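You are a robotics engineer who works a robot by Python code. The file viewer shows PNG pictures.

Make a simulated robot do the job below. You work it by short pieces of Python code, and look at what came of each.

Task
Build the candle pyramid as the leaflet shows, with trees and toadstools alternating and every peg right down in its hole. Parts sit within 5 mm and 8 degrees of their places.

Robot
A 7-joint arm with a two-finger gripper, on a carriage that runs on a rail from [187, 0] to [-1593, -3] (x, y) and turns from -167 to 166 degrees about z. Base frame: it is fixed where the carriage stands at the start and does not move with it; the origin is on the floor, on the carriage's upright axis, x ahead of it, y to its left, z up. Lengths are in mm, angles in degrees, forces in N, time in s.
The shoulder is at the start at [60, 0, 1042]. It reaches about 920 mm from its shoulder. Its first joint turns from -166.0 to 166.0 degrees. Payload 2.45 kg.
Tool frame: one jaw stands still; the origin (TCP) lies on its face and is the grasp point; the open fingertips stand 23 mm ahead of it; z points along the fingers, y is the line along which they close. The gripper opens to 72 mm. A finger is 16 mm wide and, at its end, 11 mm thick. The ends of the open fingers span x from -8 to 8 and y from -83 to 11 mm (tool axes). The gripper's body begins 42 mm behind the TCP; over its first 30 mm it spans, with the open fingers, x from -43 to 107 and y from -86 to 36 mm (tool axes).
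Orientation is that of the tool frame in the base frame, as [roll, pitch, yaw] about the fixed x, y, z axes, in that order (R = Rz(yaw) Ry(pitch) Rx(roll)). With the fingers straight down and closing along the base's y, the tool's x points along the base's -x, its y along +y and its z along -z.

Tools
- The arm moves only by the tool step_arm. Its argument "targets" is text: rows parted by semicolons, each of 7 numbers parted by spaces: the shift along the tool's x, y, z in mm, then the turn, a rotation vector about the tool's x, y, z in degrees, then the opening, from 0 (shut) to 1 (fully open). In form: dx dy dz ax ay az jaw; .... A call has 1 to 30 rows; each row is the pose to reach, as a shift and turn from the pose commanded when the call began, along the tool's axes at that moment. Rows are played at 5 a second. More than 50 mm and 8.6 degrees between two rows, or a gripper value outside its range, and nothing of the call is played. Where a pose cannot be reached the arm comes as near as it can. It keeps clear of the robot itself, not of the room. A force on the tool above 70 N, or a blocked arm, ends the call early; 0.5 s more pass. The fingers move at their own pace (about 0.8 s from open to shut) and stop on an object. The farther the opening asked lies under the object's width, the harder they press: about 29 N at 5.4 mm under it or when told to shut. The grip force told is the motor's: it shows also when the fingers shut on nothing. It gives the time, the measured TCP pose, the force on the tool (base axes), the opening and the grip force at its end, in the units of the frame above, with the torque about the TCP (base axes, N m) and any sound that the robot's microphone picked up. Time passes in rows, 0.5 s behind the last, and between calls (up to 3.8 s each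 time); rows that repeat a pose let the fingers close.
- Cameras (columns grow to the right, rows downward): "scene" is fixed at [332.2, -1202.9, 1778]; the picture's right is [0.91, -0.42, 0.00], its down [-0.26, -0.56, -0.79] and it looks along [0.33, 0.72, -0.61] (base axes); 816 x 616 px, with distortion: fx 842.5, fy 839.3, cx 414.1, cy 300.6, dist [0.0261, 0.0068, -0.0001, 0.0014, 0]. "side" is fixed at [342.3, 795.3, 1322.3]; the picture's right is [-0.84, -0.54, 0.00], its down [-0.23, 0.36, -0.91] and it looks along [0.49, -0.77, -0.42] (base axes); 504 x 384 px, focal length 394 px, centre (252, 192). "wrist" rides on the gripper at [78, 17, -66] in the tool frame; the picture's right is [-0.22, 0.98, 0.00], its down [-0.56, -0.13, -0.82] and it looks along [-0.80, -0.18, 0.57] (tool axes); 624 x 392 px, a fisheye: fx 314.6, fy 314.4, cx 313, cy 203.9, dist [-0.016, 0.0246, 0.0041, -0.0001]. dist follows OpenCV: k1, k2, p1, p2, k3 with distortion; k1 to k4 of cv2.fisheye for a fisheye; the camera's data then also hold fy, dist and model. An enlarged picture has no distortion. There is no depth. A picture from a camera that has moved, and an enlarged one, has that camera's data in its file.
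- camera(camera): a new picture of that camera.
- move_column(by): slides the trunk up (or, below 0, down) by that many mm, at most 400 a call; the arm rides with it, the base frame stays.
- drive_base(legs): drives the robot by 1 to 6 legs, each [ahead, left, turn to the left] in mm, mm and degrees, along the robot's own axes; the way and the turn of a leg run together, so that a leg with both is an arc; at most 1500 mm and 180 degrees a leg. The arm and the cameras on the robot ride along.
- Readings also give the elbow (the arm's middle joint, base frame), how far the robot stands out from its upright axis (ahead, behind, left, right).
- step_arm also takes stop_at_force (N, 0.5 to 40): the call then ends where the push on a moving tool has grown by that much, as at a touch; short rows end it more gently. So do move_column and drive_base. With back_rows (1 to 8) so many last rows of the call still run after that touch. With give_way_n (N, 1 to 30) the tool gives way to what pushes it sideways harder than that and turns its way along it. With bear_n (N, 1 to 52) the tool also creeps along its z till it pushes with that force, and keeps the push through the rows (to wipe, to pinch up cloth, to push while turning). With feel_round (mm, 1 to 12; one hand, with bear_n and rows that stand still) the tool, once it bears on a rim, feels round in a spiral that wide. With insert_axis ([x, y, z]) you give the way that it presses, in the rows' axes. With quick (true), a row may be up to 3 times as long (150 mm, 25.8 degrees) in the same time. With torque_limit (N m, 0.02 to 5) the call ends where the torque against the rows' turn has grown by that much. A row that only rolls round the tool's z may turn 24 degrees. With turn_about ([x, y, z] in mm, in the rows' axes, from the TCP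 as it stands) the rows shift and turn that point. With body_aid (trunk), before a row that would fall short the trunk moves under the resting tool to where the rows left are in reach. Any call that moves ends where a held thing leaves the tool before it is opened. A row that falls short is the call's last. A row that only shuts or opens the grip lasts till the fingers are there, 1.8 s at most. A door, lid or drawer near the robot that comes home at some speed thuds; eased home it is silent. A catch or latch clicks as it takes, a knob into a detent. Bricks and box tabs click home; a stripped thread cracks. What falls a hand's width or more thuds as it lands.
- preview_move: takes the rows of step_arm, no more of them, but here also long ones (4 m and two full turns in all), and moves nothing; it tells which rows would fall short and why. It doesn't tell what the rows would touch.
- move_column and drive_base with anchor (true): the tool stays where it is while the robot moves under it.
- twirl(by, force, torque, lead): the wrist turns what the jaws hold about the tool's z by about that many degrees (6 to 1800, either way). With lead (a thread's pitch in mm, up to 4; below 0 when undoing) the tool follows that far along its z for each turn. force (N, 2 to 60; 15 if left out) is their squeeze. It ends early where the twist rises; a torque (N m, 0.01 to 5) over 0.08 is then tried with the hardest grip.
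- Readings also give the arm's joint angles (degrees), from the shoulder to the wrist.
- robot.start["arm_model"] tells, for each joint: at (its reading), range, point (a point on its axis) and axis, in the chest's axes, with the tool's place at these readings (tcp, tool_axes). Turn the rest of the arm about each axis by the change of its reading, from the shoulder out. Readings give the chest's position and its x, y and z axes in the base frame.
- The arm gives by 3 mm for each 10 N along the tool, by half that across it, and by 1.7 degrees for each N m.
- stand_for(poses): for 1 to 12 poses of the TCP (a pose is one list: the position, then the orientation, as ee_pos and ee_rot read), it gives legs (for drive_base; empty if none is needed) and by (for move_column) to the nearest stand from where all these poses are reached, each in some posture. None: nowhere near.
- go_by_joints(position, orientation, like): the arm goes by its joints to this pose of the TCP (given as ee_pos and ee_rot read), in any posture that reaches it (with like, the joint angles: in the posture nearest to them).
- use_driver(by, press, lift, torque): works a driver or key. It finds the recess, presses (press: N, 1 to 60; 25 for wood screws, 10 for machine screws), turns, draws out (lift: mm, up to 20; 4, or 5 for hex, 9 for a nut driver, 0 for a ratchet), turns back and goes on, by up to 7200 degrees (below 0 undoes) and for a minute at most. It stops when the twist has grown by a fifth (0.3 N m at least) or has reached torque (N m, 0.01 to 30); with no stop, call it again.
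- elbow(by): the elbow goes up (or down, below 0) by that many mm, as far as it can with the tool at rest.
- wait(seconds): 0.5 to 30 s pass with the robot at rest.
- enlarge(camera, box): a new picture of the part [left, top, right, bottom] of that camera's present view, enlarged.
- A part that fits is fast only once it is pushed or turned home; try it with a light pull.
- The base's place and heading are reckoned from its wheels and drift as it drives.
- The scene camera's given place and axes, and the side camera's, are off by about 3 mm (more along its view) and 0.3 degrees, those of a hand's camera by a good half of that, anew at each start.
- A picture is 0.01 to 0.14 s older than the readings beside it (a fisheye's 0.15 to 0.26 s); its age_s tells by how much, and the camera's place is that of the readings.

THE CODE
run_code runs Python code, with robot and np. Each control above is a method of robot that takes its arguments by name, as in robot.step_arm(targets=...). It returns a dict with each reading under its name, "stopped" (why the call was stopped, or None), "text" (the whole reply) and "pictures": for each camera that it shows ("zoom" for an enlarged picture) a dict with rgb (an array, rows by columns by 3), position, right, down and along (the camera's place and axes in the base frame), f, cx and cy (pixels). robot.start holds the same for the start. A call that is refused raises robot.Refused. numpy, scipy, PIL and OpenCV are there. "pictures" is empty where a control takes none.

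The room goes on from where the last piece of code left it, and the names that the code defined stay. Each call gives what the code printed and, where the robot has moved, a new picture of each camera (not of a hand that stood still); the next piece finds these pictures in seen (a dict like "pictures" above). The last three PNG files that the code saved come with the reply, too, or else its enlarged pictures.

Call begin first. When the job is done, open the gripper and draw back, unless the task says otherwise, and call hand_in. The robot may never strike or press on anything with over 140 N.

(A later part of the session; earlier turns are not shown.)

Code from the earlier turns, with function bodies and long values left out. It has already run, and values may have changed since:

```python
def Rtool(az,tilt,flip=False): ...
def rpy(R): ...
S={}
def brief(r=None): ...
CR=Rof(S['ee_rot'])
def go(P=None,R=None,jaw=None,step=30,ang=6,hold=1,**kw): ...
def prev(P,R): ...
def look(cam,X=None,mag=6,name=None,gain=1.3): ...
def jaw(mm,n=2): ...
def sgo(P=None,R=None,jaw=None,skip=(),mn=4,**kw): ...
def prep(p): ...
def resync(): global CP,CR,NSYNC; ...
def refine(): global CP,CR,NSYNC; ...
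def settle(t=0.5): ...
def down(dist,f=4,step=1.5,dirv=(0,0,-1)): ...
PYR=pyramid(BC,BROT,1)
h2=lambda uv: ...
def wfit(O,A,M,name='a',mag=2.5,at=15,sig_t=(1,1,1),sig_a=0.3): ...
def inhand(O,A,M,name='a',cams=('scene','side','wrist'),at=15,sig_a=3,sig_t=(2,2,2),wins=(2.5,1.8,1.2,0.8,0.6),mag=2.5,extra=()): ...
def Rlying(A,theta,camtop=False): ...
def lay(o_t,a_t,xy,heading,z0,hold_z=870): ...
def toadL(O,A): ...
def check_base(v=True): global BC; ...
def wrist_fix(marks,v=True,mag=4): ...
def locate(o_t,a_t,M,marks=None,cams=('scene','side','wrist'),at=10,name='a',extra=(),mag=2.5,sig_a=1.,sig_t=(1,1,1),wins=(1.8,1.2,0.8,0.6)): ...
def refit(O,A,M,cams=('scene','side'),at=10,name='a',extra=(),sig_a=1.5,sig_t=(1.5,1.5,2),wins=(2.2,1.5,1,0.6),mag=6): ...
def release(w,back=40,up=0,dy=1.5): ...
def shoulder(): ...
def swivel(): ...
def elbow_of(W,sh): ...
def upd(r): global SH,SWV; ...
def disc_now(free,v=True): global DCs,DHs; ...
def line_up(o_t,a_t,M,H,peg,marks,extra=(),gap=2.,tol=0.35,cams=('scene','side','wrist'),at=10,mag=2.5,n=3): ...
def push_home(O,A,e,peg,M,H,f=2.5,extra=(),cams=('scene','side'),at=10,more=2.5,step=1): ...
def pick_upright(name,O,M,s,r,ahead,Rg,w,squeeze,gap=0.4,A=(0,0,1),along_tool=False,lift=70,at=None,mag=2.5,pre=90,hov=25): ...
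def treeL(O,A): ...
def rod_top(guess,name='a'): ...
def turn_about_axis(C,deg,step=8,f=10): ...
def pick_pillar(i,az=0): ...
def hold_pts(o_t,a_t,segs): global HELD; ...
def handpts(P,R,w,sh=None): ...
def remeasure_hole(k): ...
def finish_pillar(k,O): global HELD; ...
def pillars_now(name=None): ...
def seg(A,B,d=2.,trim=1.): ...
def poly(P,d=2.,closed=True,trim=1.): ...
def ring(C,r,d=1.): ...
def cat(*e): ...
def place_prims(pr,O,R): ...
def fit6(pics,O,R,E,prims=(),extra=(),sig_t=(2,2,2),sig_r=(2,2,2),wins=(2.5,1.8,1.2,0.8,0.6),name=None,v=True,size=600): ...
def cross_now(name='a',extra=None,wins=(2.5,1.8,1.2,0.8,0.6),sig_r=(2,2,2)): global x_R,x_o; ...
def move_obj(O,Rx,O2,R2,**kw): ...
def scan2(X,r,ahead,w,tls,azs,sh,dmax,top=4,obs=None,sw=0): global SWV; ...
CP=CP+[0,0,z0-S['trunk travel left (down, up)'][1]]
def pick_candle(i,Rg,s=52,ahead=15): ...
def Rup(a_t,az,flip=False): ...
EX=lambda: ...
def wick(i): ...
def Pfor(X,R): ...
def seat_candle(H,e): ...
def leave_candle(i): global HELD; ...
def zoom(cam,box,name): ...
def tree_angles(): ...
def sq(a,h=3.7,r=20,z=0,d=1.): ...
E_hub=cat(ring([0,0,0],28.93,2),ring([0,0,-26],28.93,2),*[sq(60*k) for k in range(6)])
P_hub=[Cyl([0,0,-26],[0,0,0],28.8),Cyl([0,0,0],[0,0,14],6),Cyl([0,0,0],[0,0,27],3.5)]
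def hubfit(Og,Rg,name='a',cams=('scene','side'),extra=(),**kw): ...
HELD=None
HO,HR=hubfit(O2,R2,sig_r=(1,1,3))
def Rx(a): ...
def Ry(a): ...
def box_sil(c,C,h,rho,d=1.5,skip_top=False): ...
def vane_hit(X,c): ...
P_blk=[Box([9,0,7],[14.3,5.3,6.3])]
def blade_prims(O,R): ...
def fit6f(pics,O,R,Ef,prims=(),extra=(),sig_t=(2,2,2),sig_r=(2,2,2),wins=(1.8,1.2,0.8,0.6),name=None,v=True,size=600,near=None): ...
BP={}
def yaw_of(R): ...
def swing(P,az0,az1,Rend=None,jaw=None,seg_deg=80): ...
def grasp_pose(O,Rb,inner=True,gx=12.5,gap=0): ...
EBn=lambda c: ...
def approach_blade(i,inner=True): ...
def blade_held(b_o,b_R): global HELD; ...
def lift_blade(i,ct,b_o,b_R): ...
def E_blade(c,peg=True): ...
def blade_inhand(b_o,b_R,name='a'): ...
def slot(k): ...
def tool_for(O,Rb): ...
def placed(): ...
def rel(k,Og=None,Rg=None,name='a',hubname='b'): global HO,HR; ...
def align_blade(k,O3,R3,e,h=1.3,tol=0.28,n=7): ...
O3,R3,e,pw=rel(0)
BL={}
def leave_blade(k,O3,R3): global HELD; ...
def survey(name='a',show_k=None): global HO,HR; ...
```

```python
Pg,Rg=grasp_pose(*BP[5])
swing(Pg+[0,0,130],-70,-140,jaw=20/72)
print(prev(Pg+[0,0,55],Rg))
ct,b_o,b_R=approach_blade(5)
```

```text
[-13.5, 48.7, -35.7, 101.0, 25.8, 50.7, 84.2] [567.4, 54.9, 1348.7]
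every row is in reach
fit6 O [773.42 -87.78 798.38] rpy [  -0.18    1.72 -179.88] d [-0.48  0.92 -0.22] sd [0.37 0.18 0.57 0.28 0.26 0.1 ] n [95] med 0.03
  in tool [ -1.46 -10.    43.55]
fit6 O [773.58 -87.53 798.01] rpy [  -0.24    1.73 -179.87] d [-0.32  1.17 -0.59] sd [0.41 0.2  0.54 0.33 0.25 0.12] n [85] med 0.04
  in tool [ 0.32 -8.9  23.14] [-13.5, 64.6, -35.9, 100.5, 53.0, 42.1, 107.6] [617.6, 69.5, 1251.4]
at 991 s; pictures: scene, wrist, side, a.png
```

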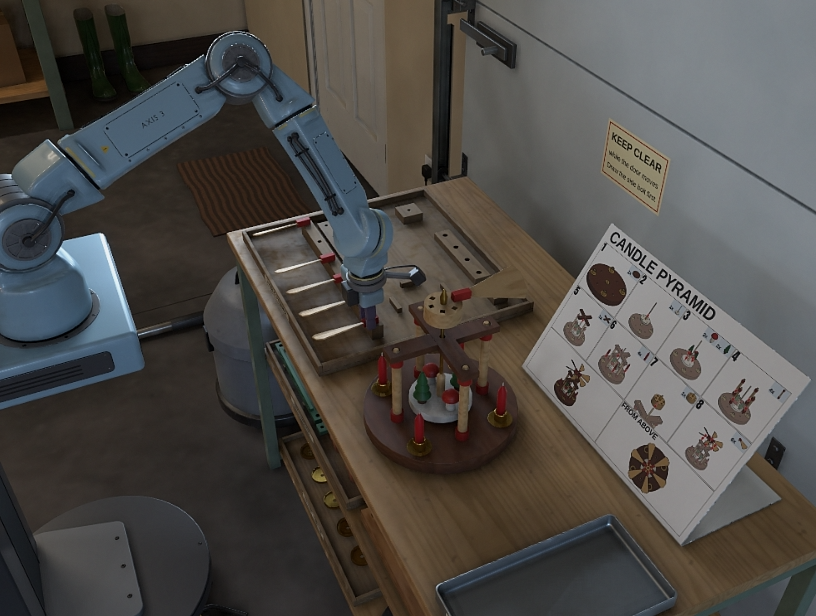

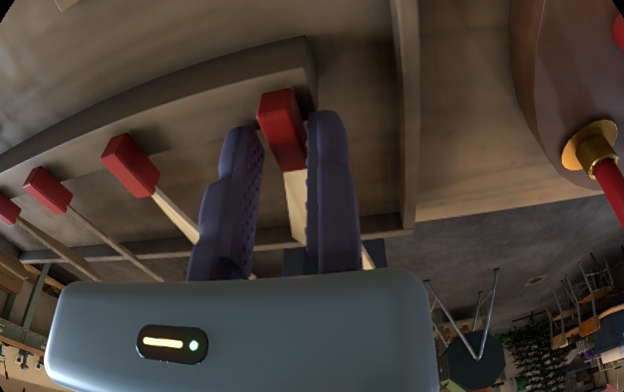

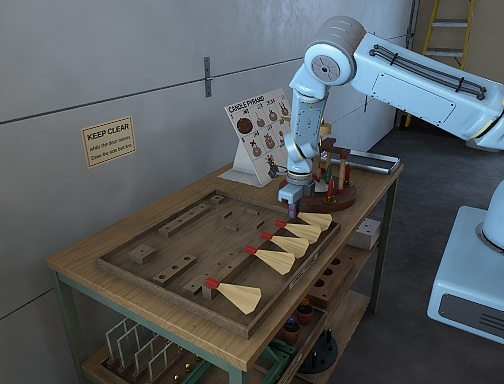

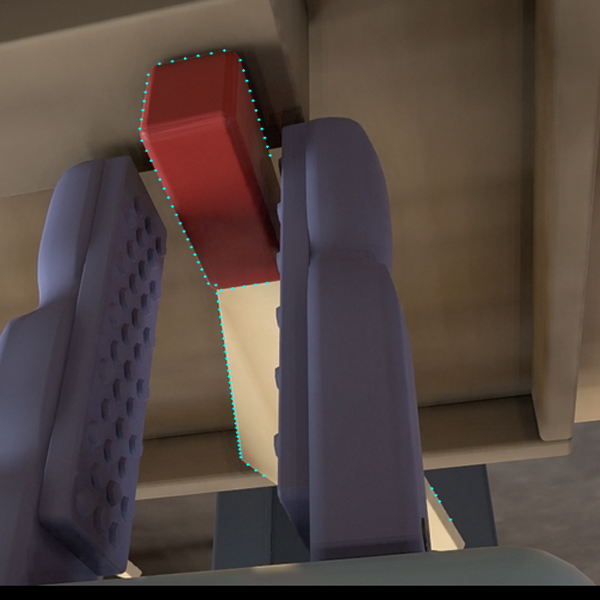

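```python
b_o=lift_blade(5,ct,b_o,b_R); b_o,b_R=blade_inhand(b_o,b_R,'c')
def hover(k):
    Hs,Rs=slot(k); Pt,Rt=tool_for(Hs+22*Rs[:,2],Rs)
    sgo(Pt+[0,0,60],Rt); sgo(Pt+[0,0,15],step=12); sgo(Pt,step=5,mn=2); settle()
    print(S['joint angles'],S['elbow']); return rel(k)
sgo([760,-90,1110])
O3,R3,e,pw=hover(3)
O3,R3,e,ok=align_blade(3,O3,R3,e); print(ok); brief()
```

```text
t 993.1 pos [758.9 -95.1 823.5] rot [179.8  -1.7   0.1] F [ 0.   0.8 -0.3] M [ 0.   -0.03  0.  ] w 11.3 g 18.5 stop None
went 24.01 F [-0.4, 0.1, 0.1] stop None
fit6 O [773.97 -88.72 892.77] rpy [  0.52   1.38 179.92] d [-0.    0.01  0.01] sd [0.05 0.06 0.09 0.15 0.07 0.08] n [177, 158, 136] med 0.07
  b_o [12.92 -6.09 25.56] rpy [-179.59    0.34 -179.8 ]
[8.6, 53.9, -46.8, 74.2, 15.0, 82.7, 99.0] [580.2, -79.5, 1326.5]
  hub [ 793.4  -319.29 1001.41] [ 0.66  1.39 -0.57] dw [-0.04 -0.86  0.21] wyaw 0.14
  tip in slot: fixed [-0.67  1.21  4.63] wrist [-0.21  1.14  4.08] all [-0.66  1.28  4.67] rot [ 0.04 -0.33  0.19]
  hub [ 793.4  -319.29 1001.41] [ 0.65  1.41 -0.55] dw [-0.02 -0.45 -0.16] wyaw 0.13
  tip in slot: fixed [ 0.11 -0.1   1.12] wrist [ 0.57 -0.2   0.52] all [ 0.13 -0.05  1.15] rot [ 0.22  0.18 -0.33]
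True
t 1008.9 pos [ 760.9 -325.3 1046.4] rot [-179.1    0.8   -0.7] F [ 0.8  1.  -0.7] M [ 0.01 -0.03 -0.02] w 11.3 g 18.4 stop None
at 1009 s; pictures: scene, wrist, side, c.png, b.png, a.png
```

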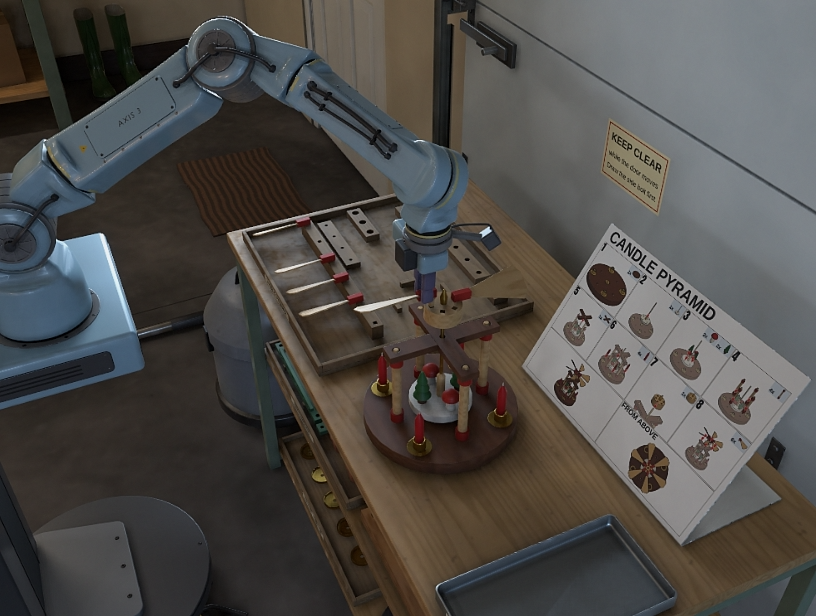

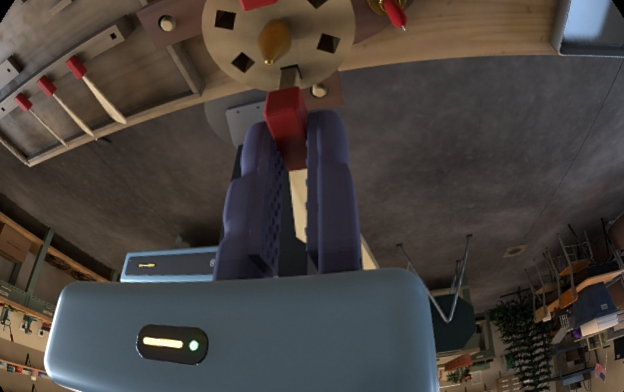

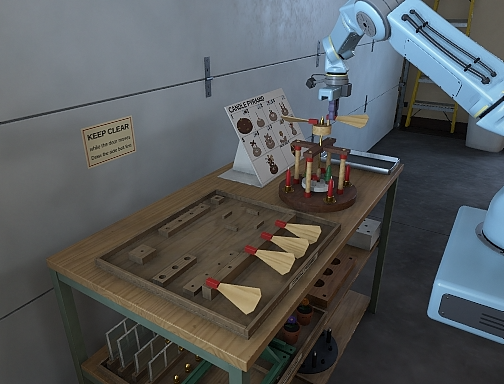

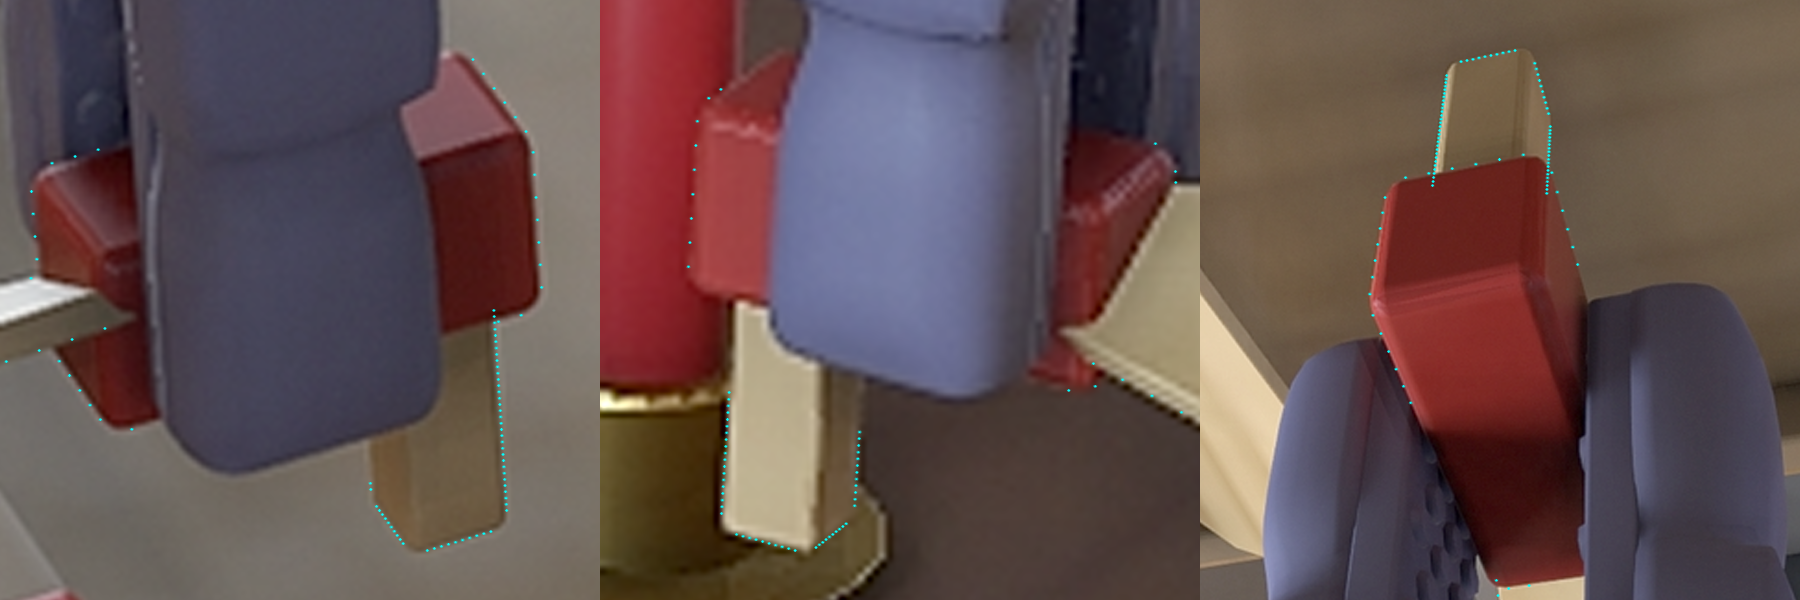

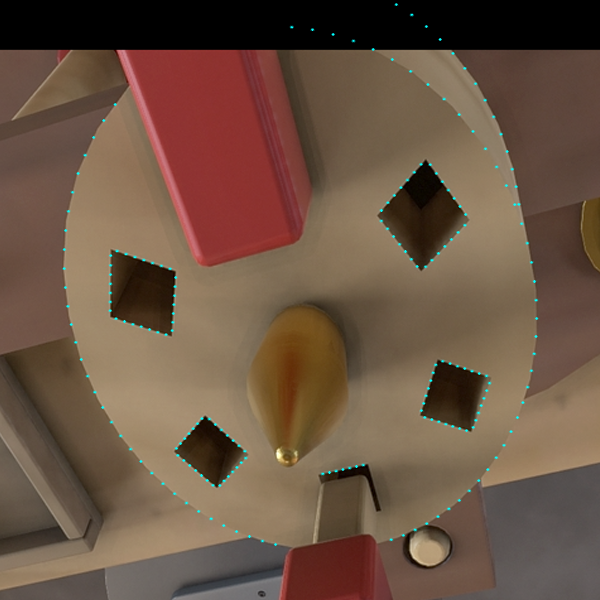

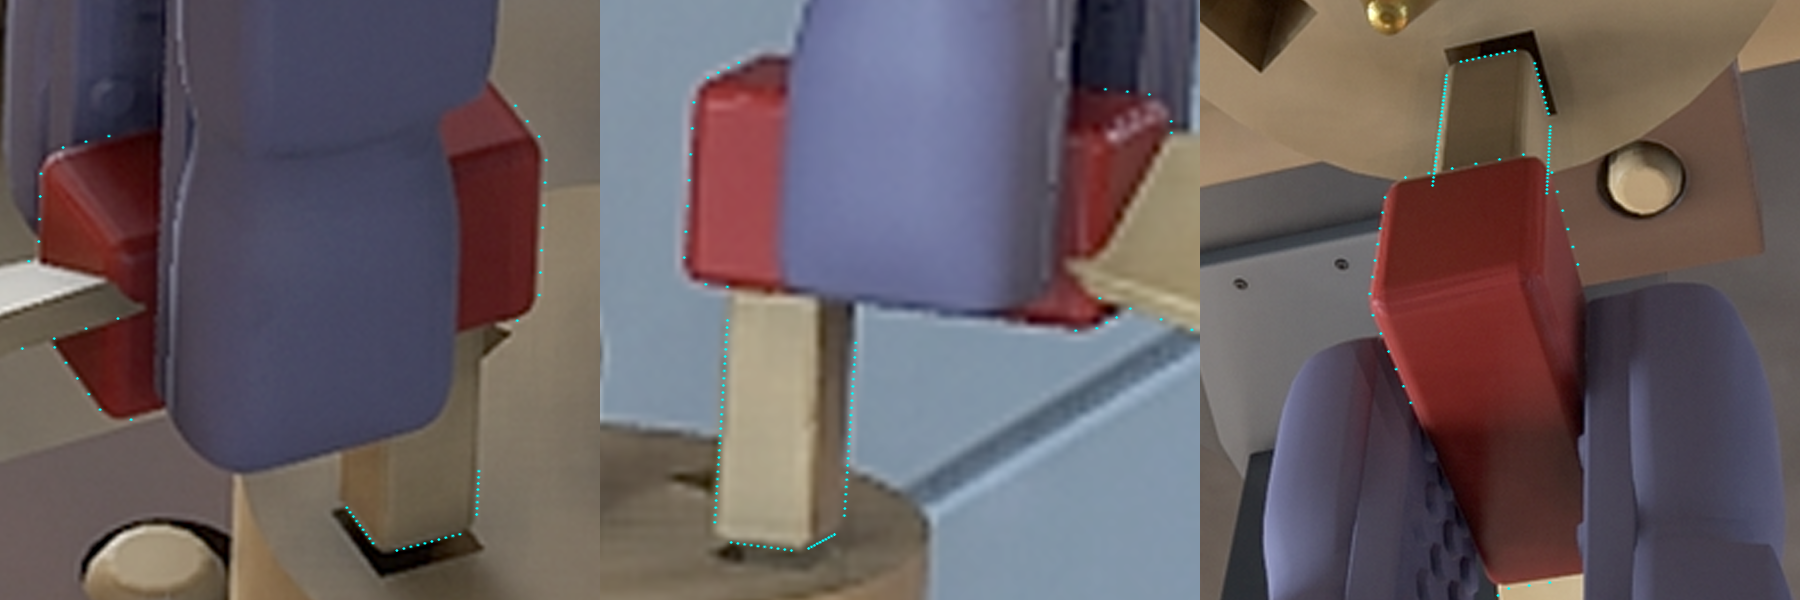

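```python
def insert_blade(k,e):
    Hs,Rs=slot(k)
    r=down(e[2]+5,2.5,step=0.7,dirv=-Rs[:,2]); settle()
    O3,R3,e,pw=rel(k)
    if r['stopped'] or e[2]>-3: print('did not enter'); return O3,R3,e,False
    Hs,Rs=slot(k); r=down(18+e[2]+2.5,3,step=0.8,dirv=-Rs[:,2]); settle()
    O3,R3,e,pw=rel(k); brief()
    return O3,R3,e,e[2]<-17.3
O3,R3,e,ok=insert_blade(3,e); print(ok)
```

```text
went 6.92 F [-0.4, -0.1, 0.2] stop None
  hub [ 793.74 -319.06 1001.42] [ 0.39  1.69 -1.08] dw [ 0.15 -0.36  0.25] wyaw 0.15
  tip in slot: fixed [-0.21 -0.06 -5.5 ] wrist [ 0.33 -0.22 -5.91] all [-0.21 -0.07 -5.45] rot [-0.04  0.39  0.23]
  >> stopped in row 19: the force on the tool changed by as much as was asked; the commanded pose now lies on the row's line, as far along as the tool got
went 12.97 F [-0.3, -0.5, 0.3] stop stopped in row 19: the force on the tool changed by as much as was asked; the commanded pose now lies on the row's line, as far along as the tool got
  hub [ 793.29 -319.19 1001.4 ] [ 0.39  0.21 -1.25] dw [-0.49 -0.69 -0.29] wyaw 0.16
  tip in slot: fixed [  0.07   0.12 -17.96] wrist [  0.59   0.04 -18.38] all [  0.06   0.16 -17.93] rot [-0.08 -1.07  0.44]
t 1016.7 pos [ 760.8 -325.5 1027.3] rot [-179.1    0.8   -0.7] F [-0.9  0.5  0.8] M [-0.02  0.   -0.05] w 11.3 g 18.3 stop None
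True
at 1017 s; pictures: scene, wrist, side, b.png, a.png
```

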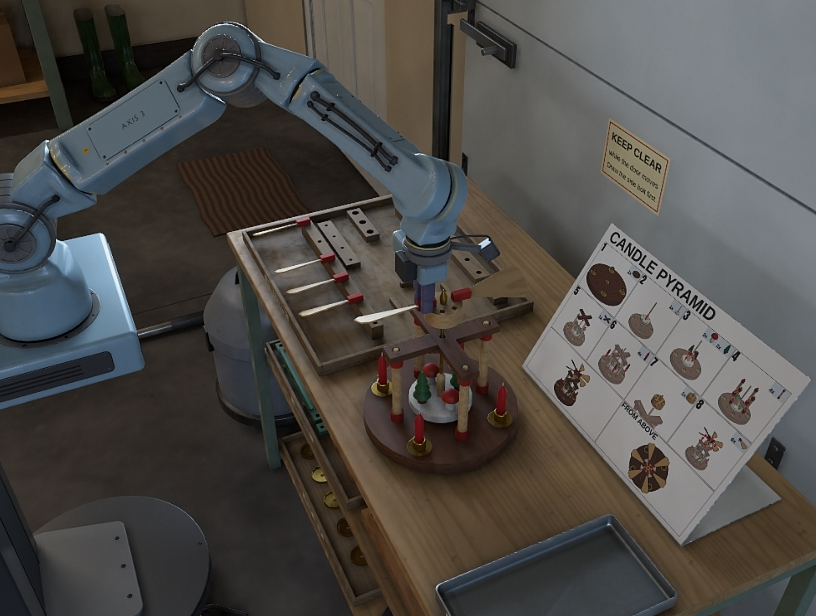

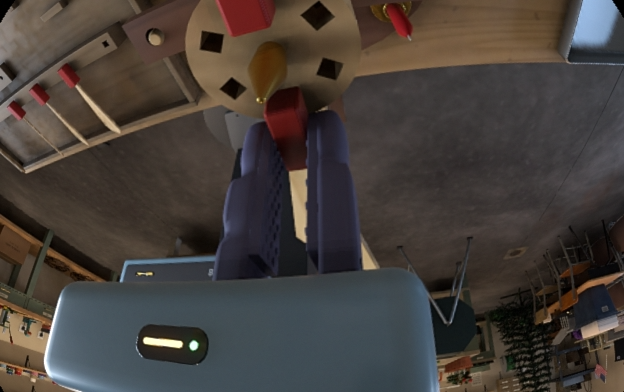

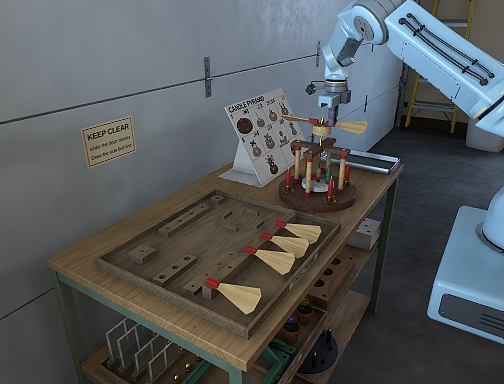

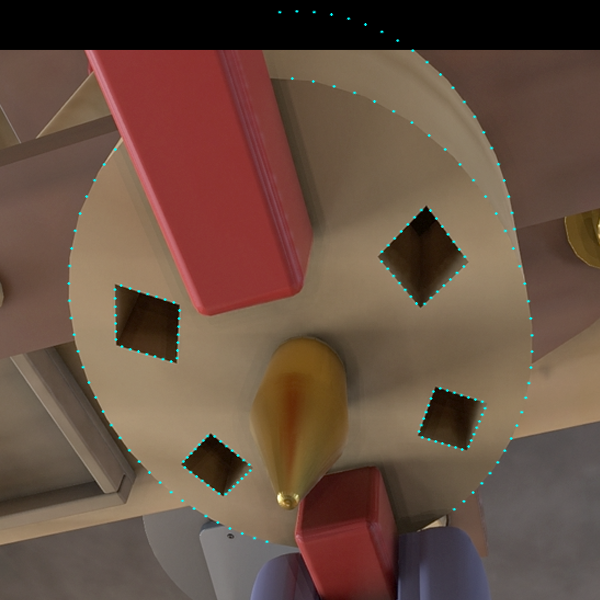

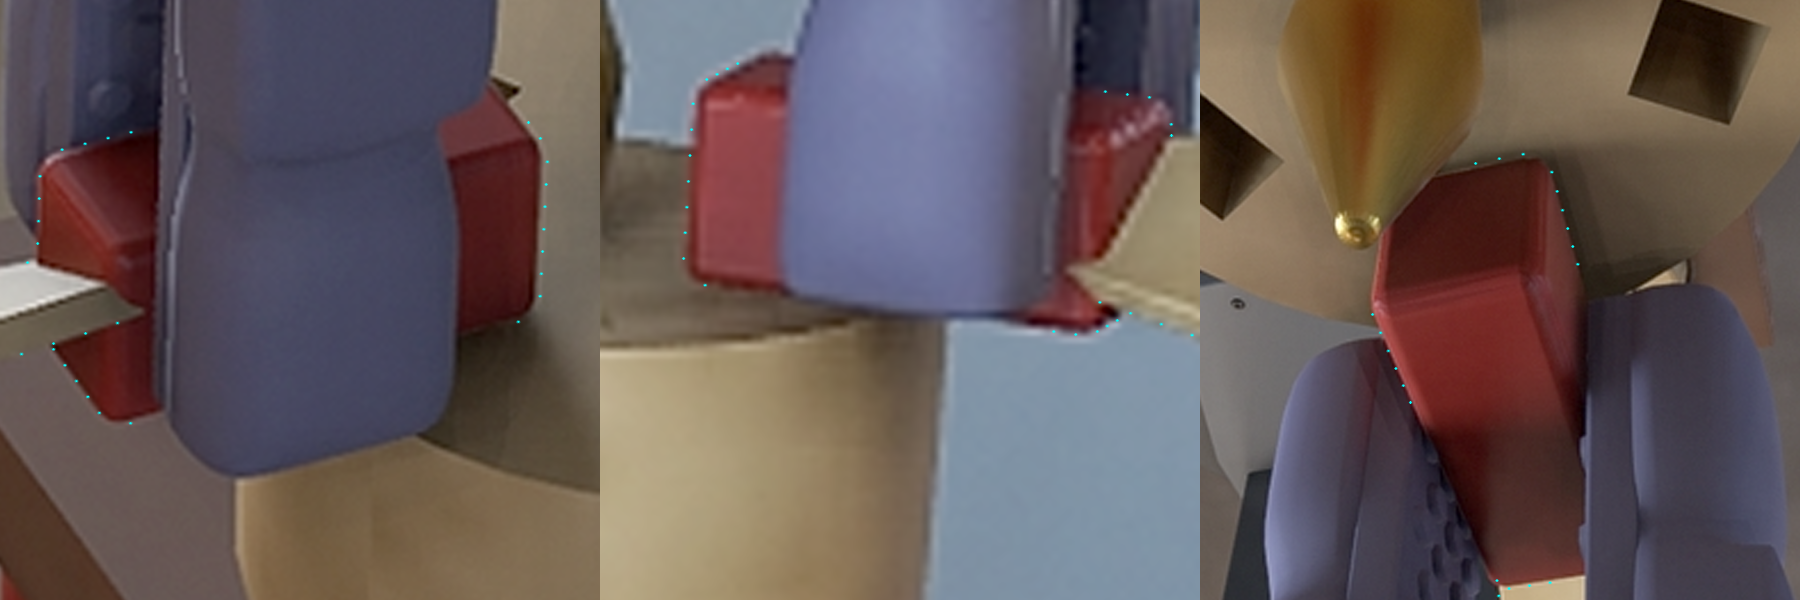

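```python
leave_blade(3,O3,R3)
Pg,Rg=grasp_pose(*BP[4])
sgo([765,-60,1090],Rtool(-175,0),jaw=20/72); sgo(Pg+[0,0,100],Rg); settle()
survey('c',show_k=3)
ct,b_o,b_R=approach_blade(4)
```

```text
hub [ 793.27 -319.14 1001.38] [ 0.25  0.19 -1.44]
  blade 0 in slot [0.28 0.05 0.36] [1.32 1.75 0.4 ]
  blade 3 in slot [ 0.1  -0.14  0.1 ] [0.15 1.64 0.09]
fit6 O [774.02 -13.96 797.85] rpy [  -0.26    1.81 -179.77] d [ 0.12  0.74 -0.75] sd [0.35 0.17 0.58 0.28 0.26 0.1 ] n [97] med 0.04
  in tool [ 0.31 -8.69 44.35]
fit6 O [773.89 -13.68 797.61] rpy [  -0.1     1.75 -179.82] d [-0.01  1.02 -0.99] sd [0.42 0.2  0.54 0.45 0.25 0.13] n [84] med 0.04
  in tool [-0.62 -9.86 22.53] [-22.0, 64.4, -36.3, 102.0, 54.7, 42.0, 113.6] [605.1, 121.5, 1251.5]
at 1033 s; pictures: scene, wrist, side, c.png, b.png, a.png
```

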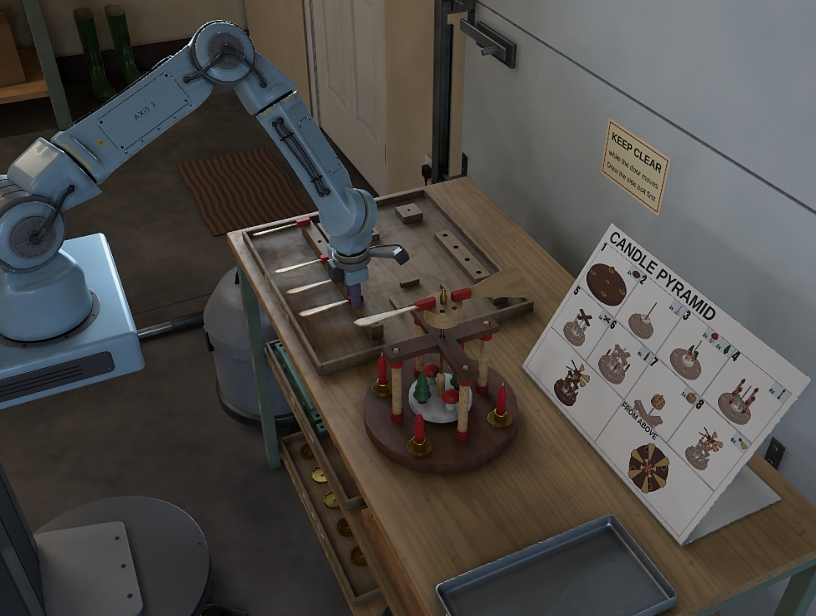

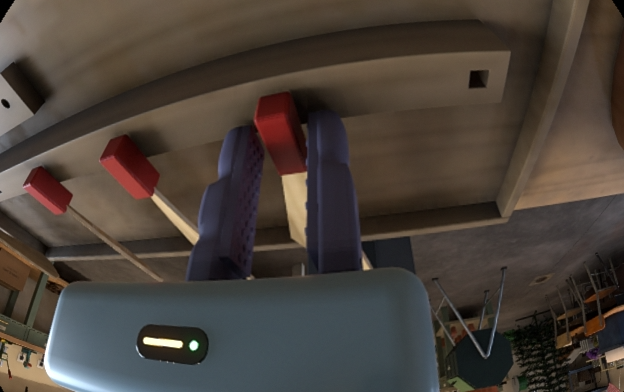

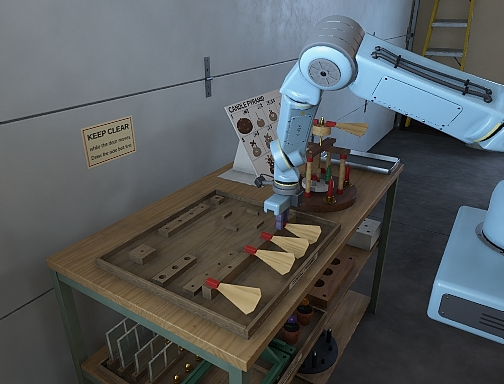

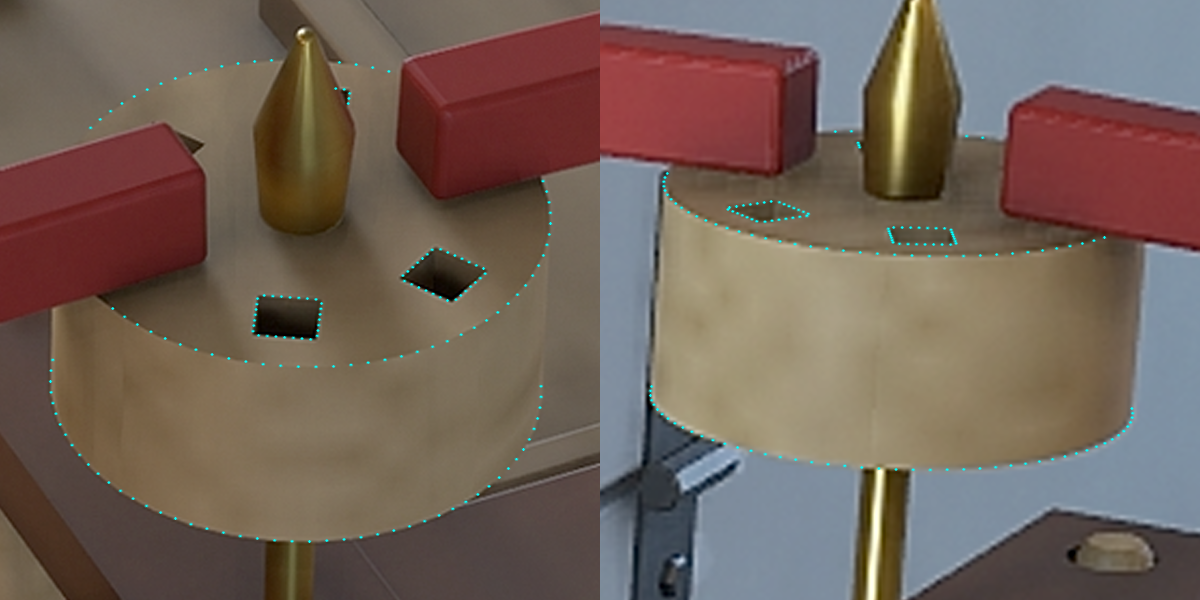

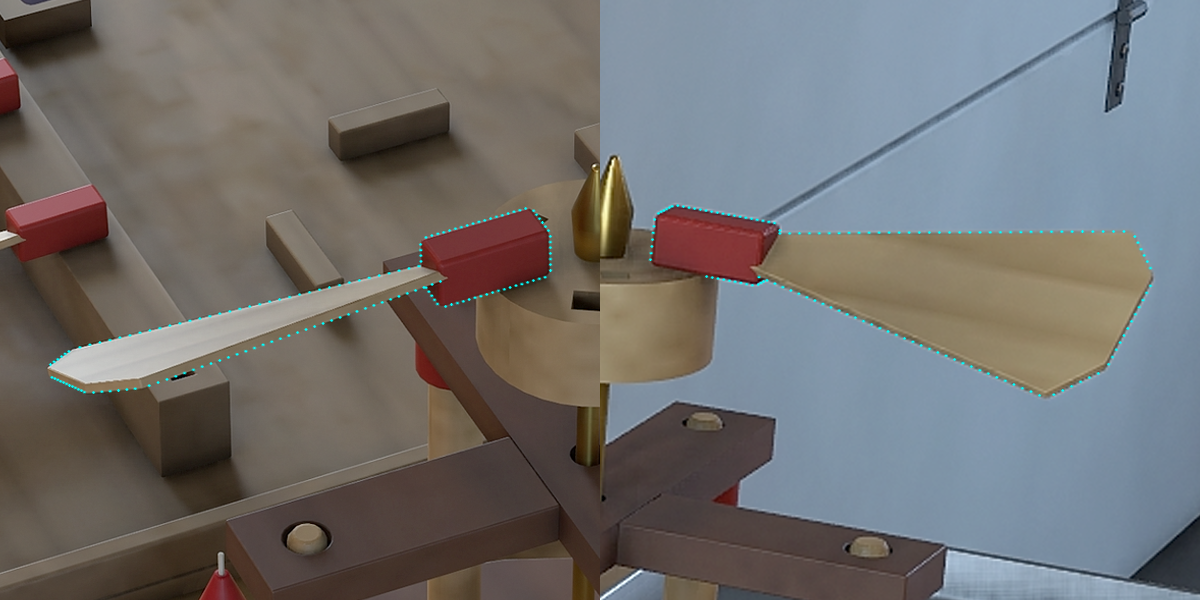

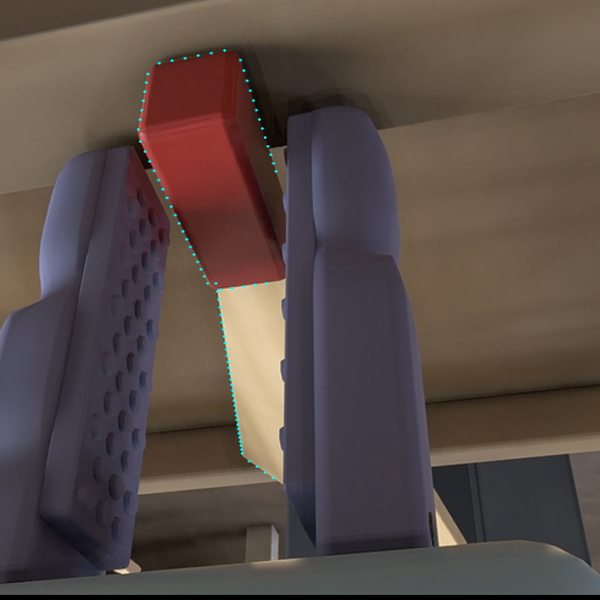

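```python
go(CP+[0,0,0.6]); ct[2]+=0.6; b_o[2]+=0.6
b_o=lift_blade(4,ct,b_o,b_R); b_o,b_R=blade_inhand(b_o,b_R,'c')
sgo([760,-40,1120]); sgo([775,-200,1120],Rtool(-135,0))
O3,R3,e,pw=hover(4)
O3,R3,e,ok=align_blade(4,O3,R3,e); print(ok); brief()
```

```text
t 1035.5 pos [760.6 -19.7 823.6] rot [-179.6   -1.5    0.3] F [-0.2  0.   0.1] M [-0.01 -0.01 -0.03] w 11.1 g 21.1 stop None
went 24.04 F [0.5, 0.6, -0.3] stop None
fit6 O [773.85 -14.87 892.79] rpy [  -0.11    1.54 -179.91] d [0.02 0.   0.01] sd [0.06 0.06 0.08 0.14 0.07 0.07] n [179, 154, 133] med 0.07
  b_o [12.29 -6.07 25.71] rpy [-179.72   -0.05 -179.82]
[18.0, 53.1, -31.6, 66.3, 3.8, 80.6, 49.4] [565.9, -126.0, 1323.5]
  hub [ 793.35 -319.08 1001.42] [ 0.22  0.19 -1.49] dw [0.08 0.11 0.45] wyaw 0.08
  tip in slot: fixed [-0.4  -0.9   5.57] wrist [ 0.11 -0.88  4.95] all [-0.27 -0.73  5.55] rot [-0.17 -0.07 -0.16]
  hub [ 793.34 -319.09 1001.41] [ 0.23  0.19 -1.52] dw [ 0.39 -0.11  0.37] wyaw 0.15
  tip in slot: fixed [-0.49  0.    1.42] wrist [-0.03  0.04  0.87] all [-0.35  0.16  1.39] rot [-0.23 -0.11  0.36]
  hub [ 793.34 -319.09 1001.41] [ 0.22  0.19 -1.47] dw [ 0.29 -0.27  0.32] wyaw 0.16
  tip in slot: fixed [-0.6   0.33  1.46] wrist [-0.12  0.37  0.97] all [-0.46  0.49  1.45] rot [ 0.29 -0.01 -0.19]
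  hub [ 793.34 -319.1  1001.41] [ 0.22  0.19 -1.49] dw [ 0.25 -0.05  0.07] wyaw 0.18
  tip in slot: fixed [ 0.4  -0.05  0.57] wrist [ 0.85 -0.02 -0.02] all [0.52 0.1  0.52] rot [-0.08 -0.04  0.14]
  hub [ 793.35 -319.09 1001.41] [ 0.22  0.19 -1.51] dw [ 0.25 -0.63  0.39] wyaw 0.19
  tip in slot: fixed [ 0.41 -0.03  1.56] wrist [0.9  0.04 1.01] all [0.56 0.17 1.52] rot [-0.07 -0.05  0.13]
  hub [ 793.35 -319.08 1001.41] [ 0.24  0.18 -1.5 ] dw [ 0.2  -0.72  0.3 ] wyaw 0.17
  tip in slot: fixed [-0.55 -0.15  1.57] wrist [-0.08 -0.1   0.99] all [-0.41  0.02  1.53] rot [-0.08 -0.08  0.14]
  hub [ 793.35 -319.08 1001.42] [ 0.23  0.18 -1.5 ] dw [ 0.28 -0.65  0.3 ] wyaw 0.17
  tip in slot: fixed [-0.56 -0.16  1.52] wrist [-0.08 -0.1   0.94] all [-0.41  0.01  1.48] rot [-0.09 -0.08  0.14]
  hub [ 793.35 -319.09 1001.42] [ 0.22  0.18 -1.48] dw [ 0.5  -0.31  0.4 ] wyaw 0.15
  tip in slot: fixed [ 0.09 -0.52  1.34] wrist [ 0.53 -0.49  0.81] all [ 0.22 -0.37  1.3 ] rot [ 0.42 -0.01 -0.35]
False
t 1059.6 pos [ 780.1 -349.4 1046.1] rot [-179.9   -0.1   58.3] F [ 0.1 -0.2 -0.3] M [-0.05  0.03 -0.03] w 11.1 g 22.1 stop None
at 1060 s; pictures: scene, wrist, side, c.png, b.png, a.png
```

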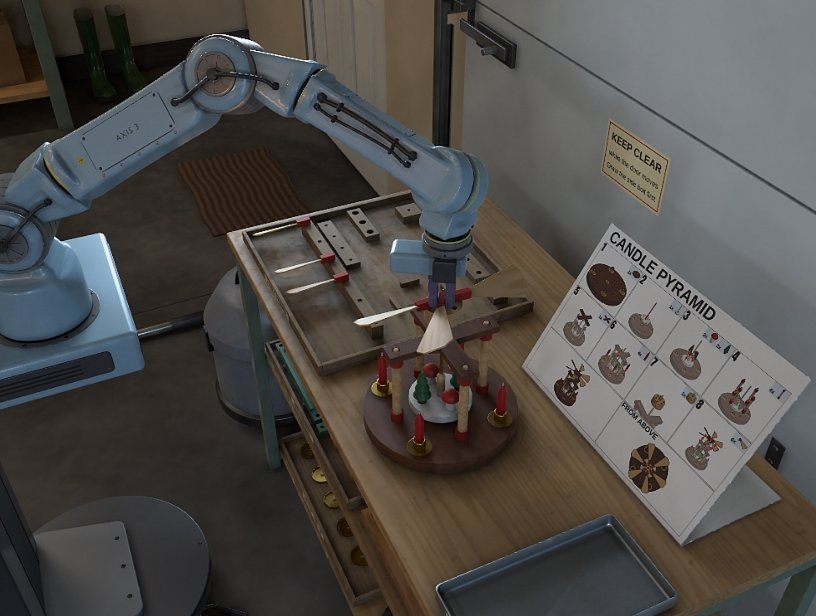

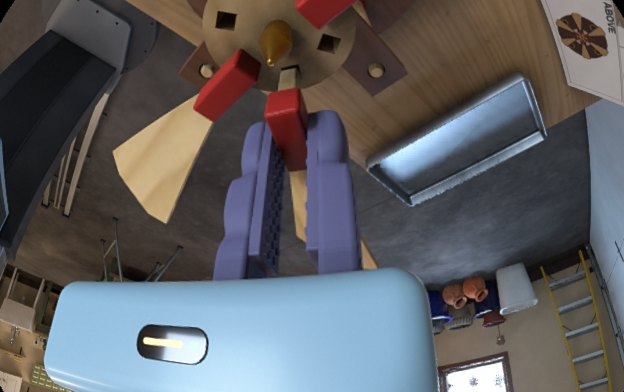

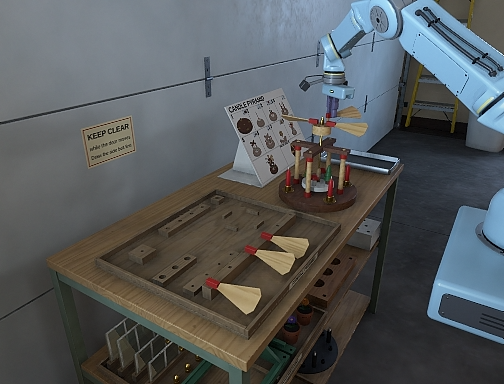

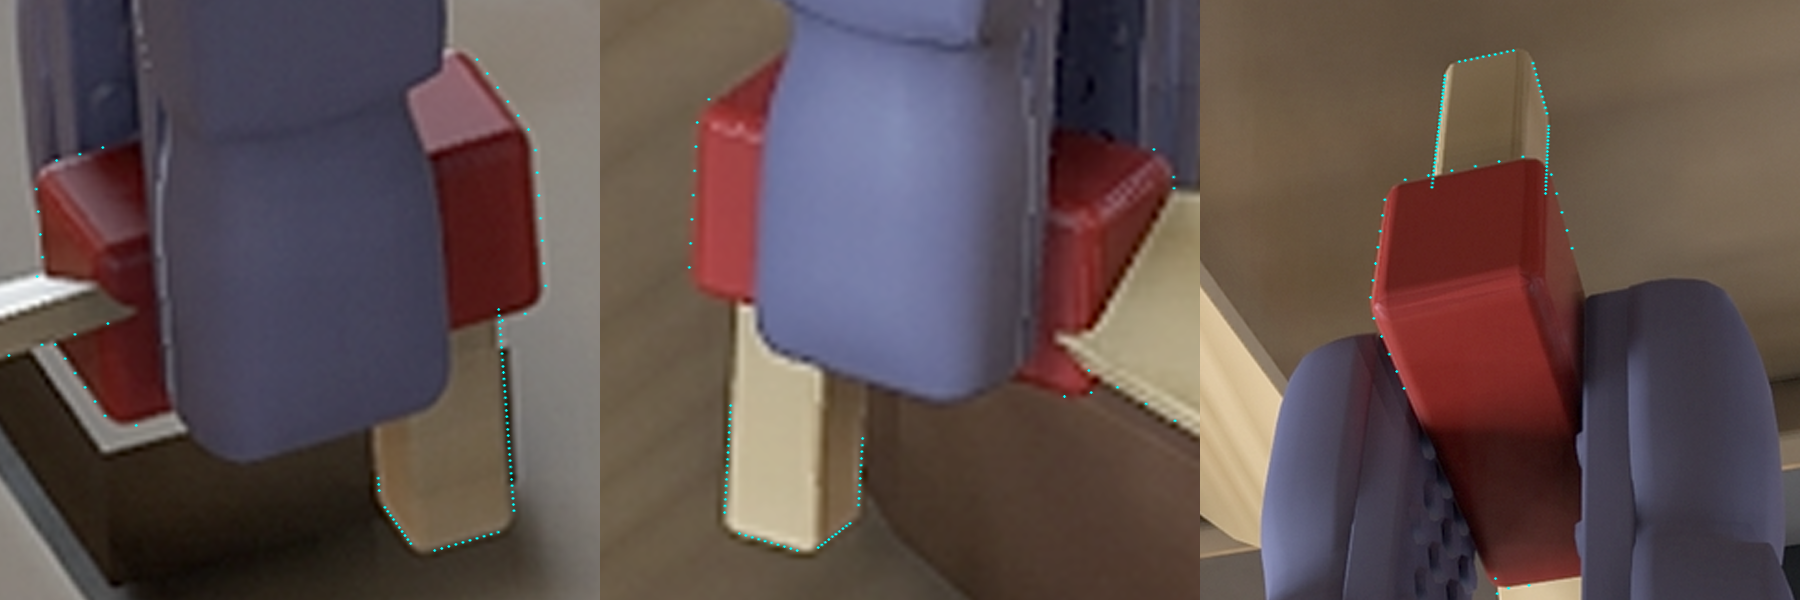

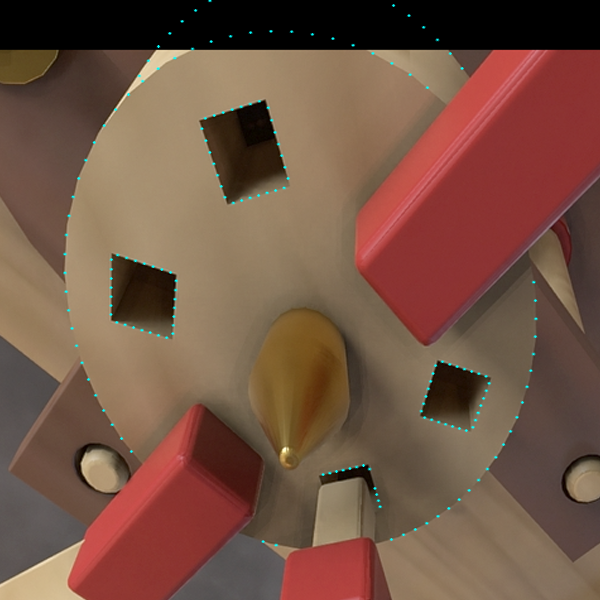

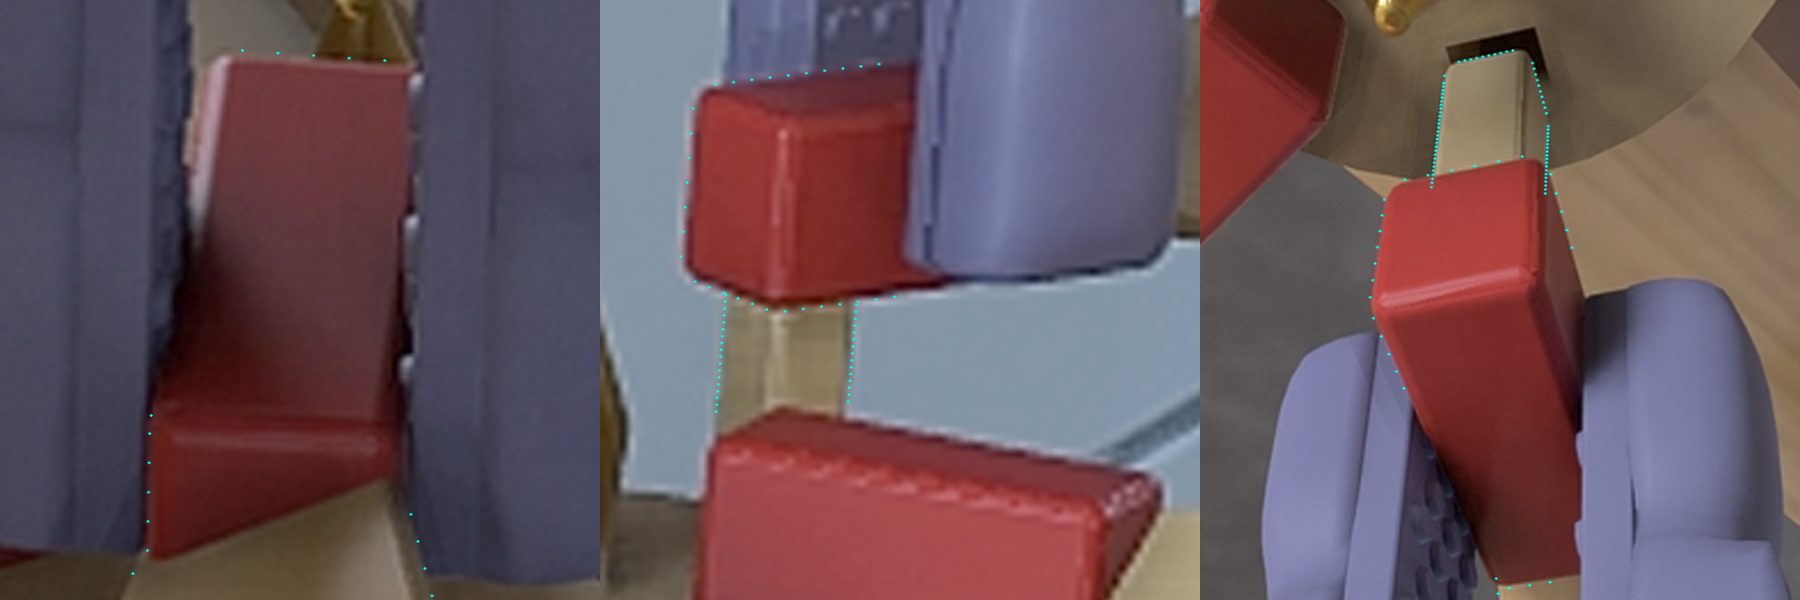

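```python
O3,R3,e,ok=insert_blade(4,e); print(ok)
```

```text
went 6.16 F [-0.2, -0.4, -0.1] stop None
  hub [ 793.3  -319.09 1001.39] [ 0.14  0.33 -2.13] dw [-0.08 -0.12  0.32] wyaw 0.21
  tip in slot: fixed [ 0.15 -0.32 -5.41] wrist [ 0.62 -0.19 -5.85] all [ 0.32 -0.13 -5.44] rot [0.45 0.06 0.29]
  >> stopped in row 19: the force on the tool changed by as much as was asked; the commanded pose now lies on the row's line, as far along as the tool got
went 12.87 F [0.2, -0.2, 1.9] stop stopped in row 19: the force on the tool changed by as much as was asked; the commanded pose now lies on the row's line, as far along as the tool got
  hub [ 793.02 -319.3  1001.44] [ 0.9  -0.53 -2.08] dw [ 0.48 -1.07  0.77] wyaw 0.21
  tip in slot: fixed [ -0.05  -0.02 -18.2 ] wrist [  0.58   0.05 -18.39] all [ -0.03   0.02 -18.21] rot [ 0.24 -1.02  0.32]
t 1067.7 pos [ 780.5 -349.7 1026.1] rot [-179.9   -0.1   58.3] F [ 0.2 -0.1  1.3] M [ 0.03 -0.02 -0.01] w 11.1 g 22.5 stop None
True
at 1068 s; pictures: scene, wrist, side, b.png, a.png
```

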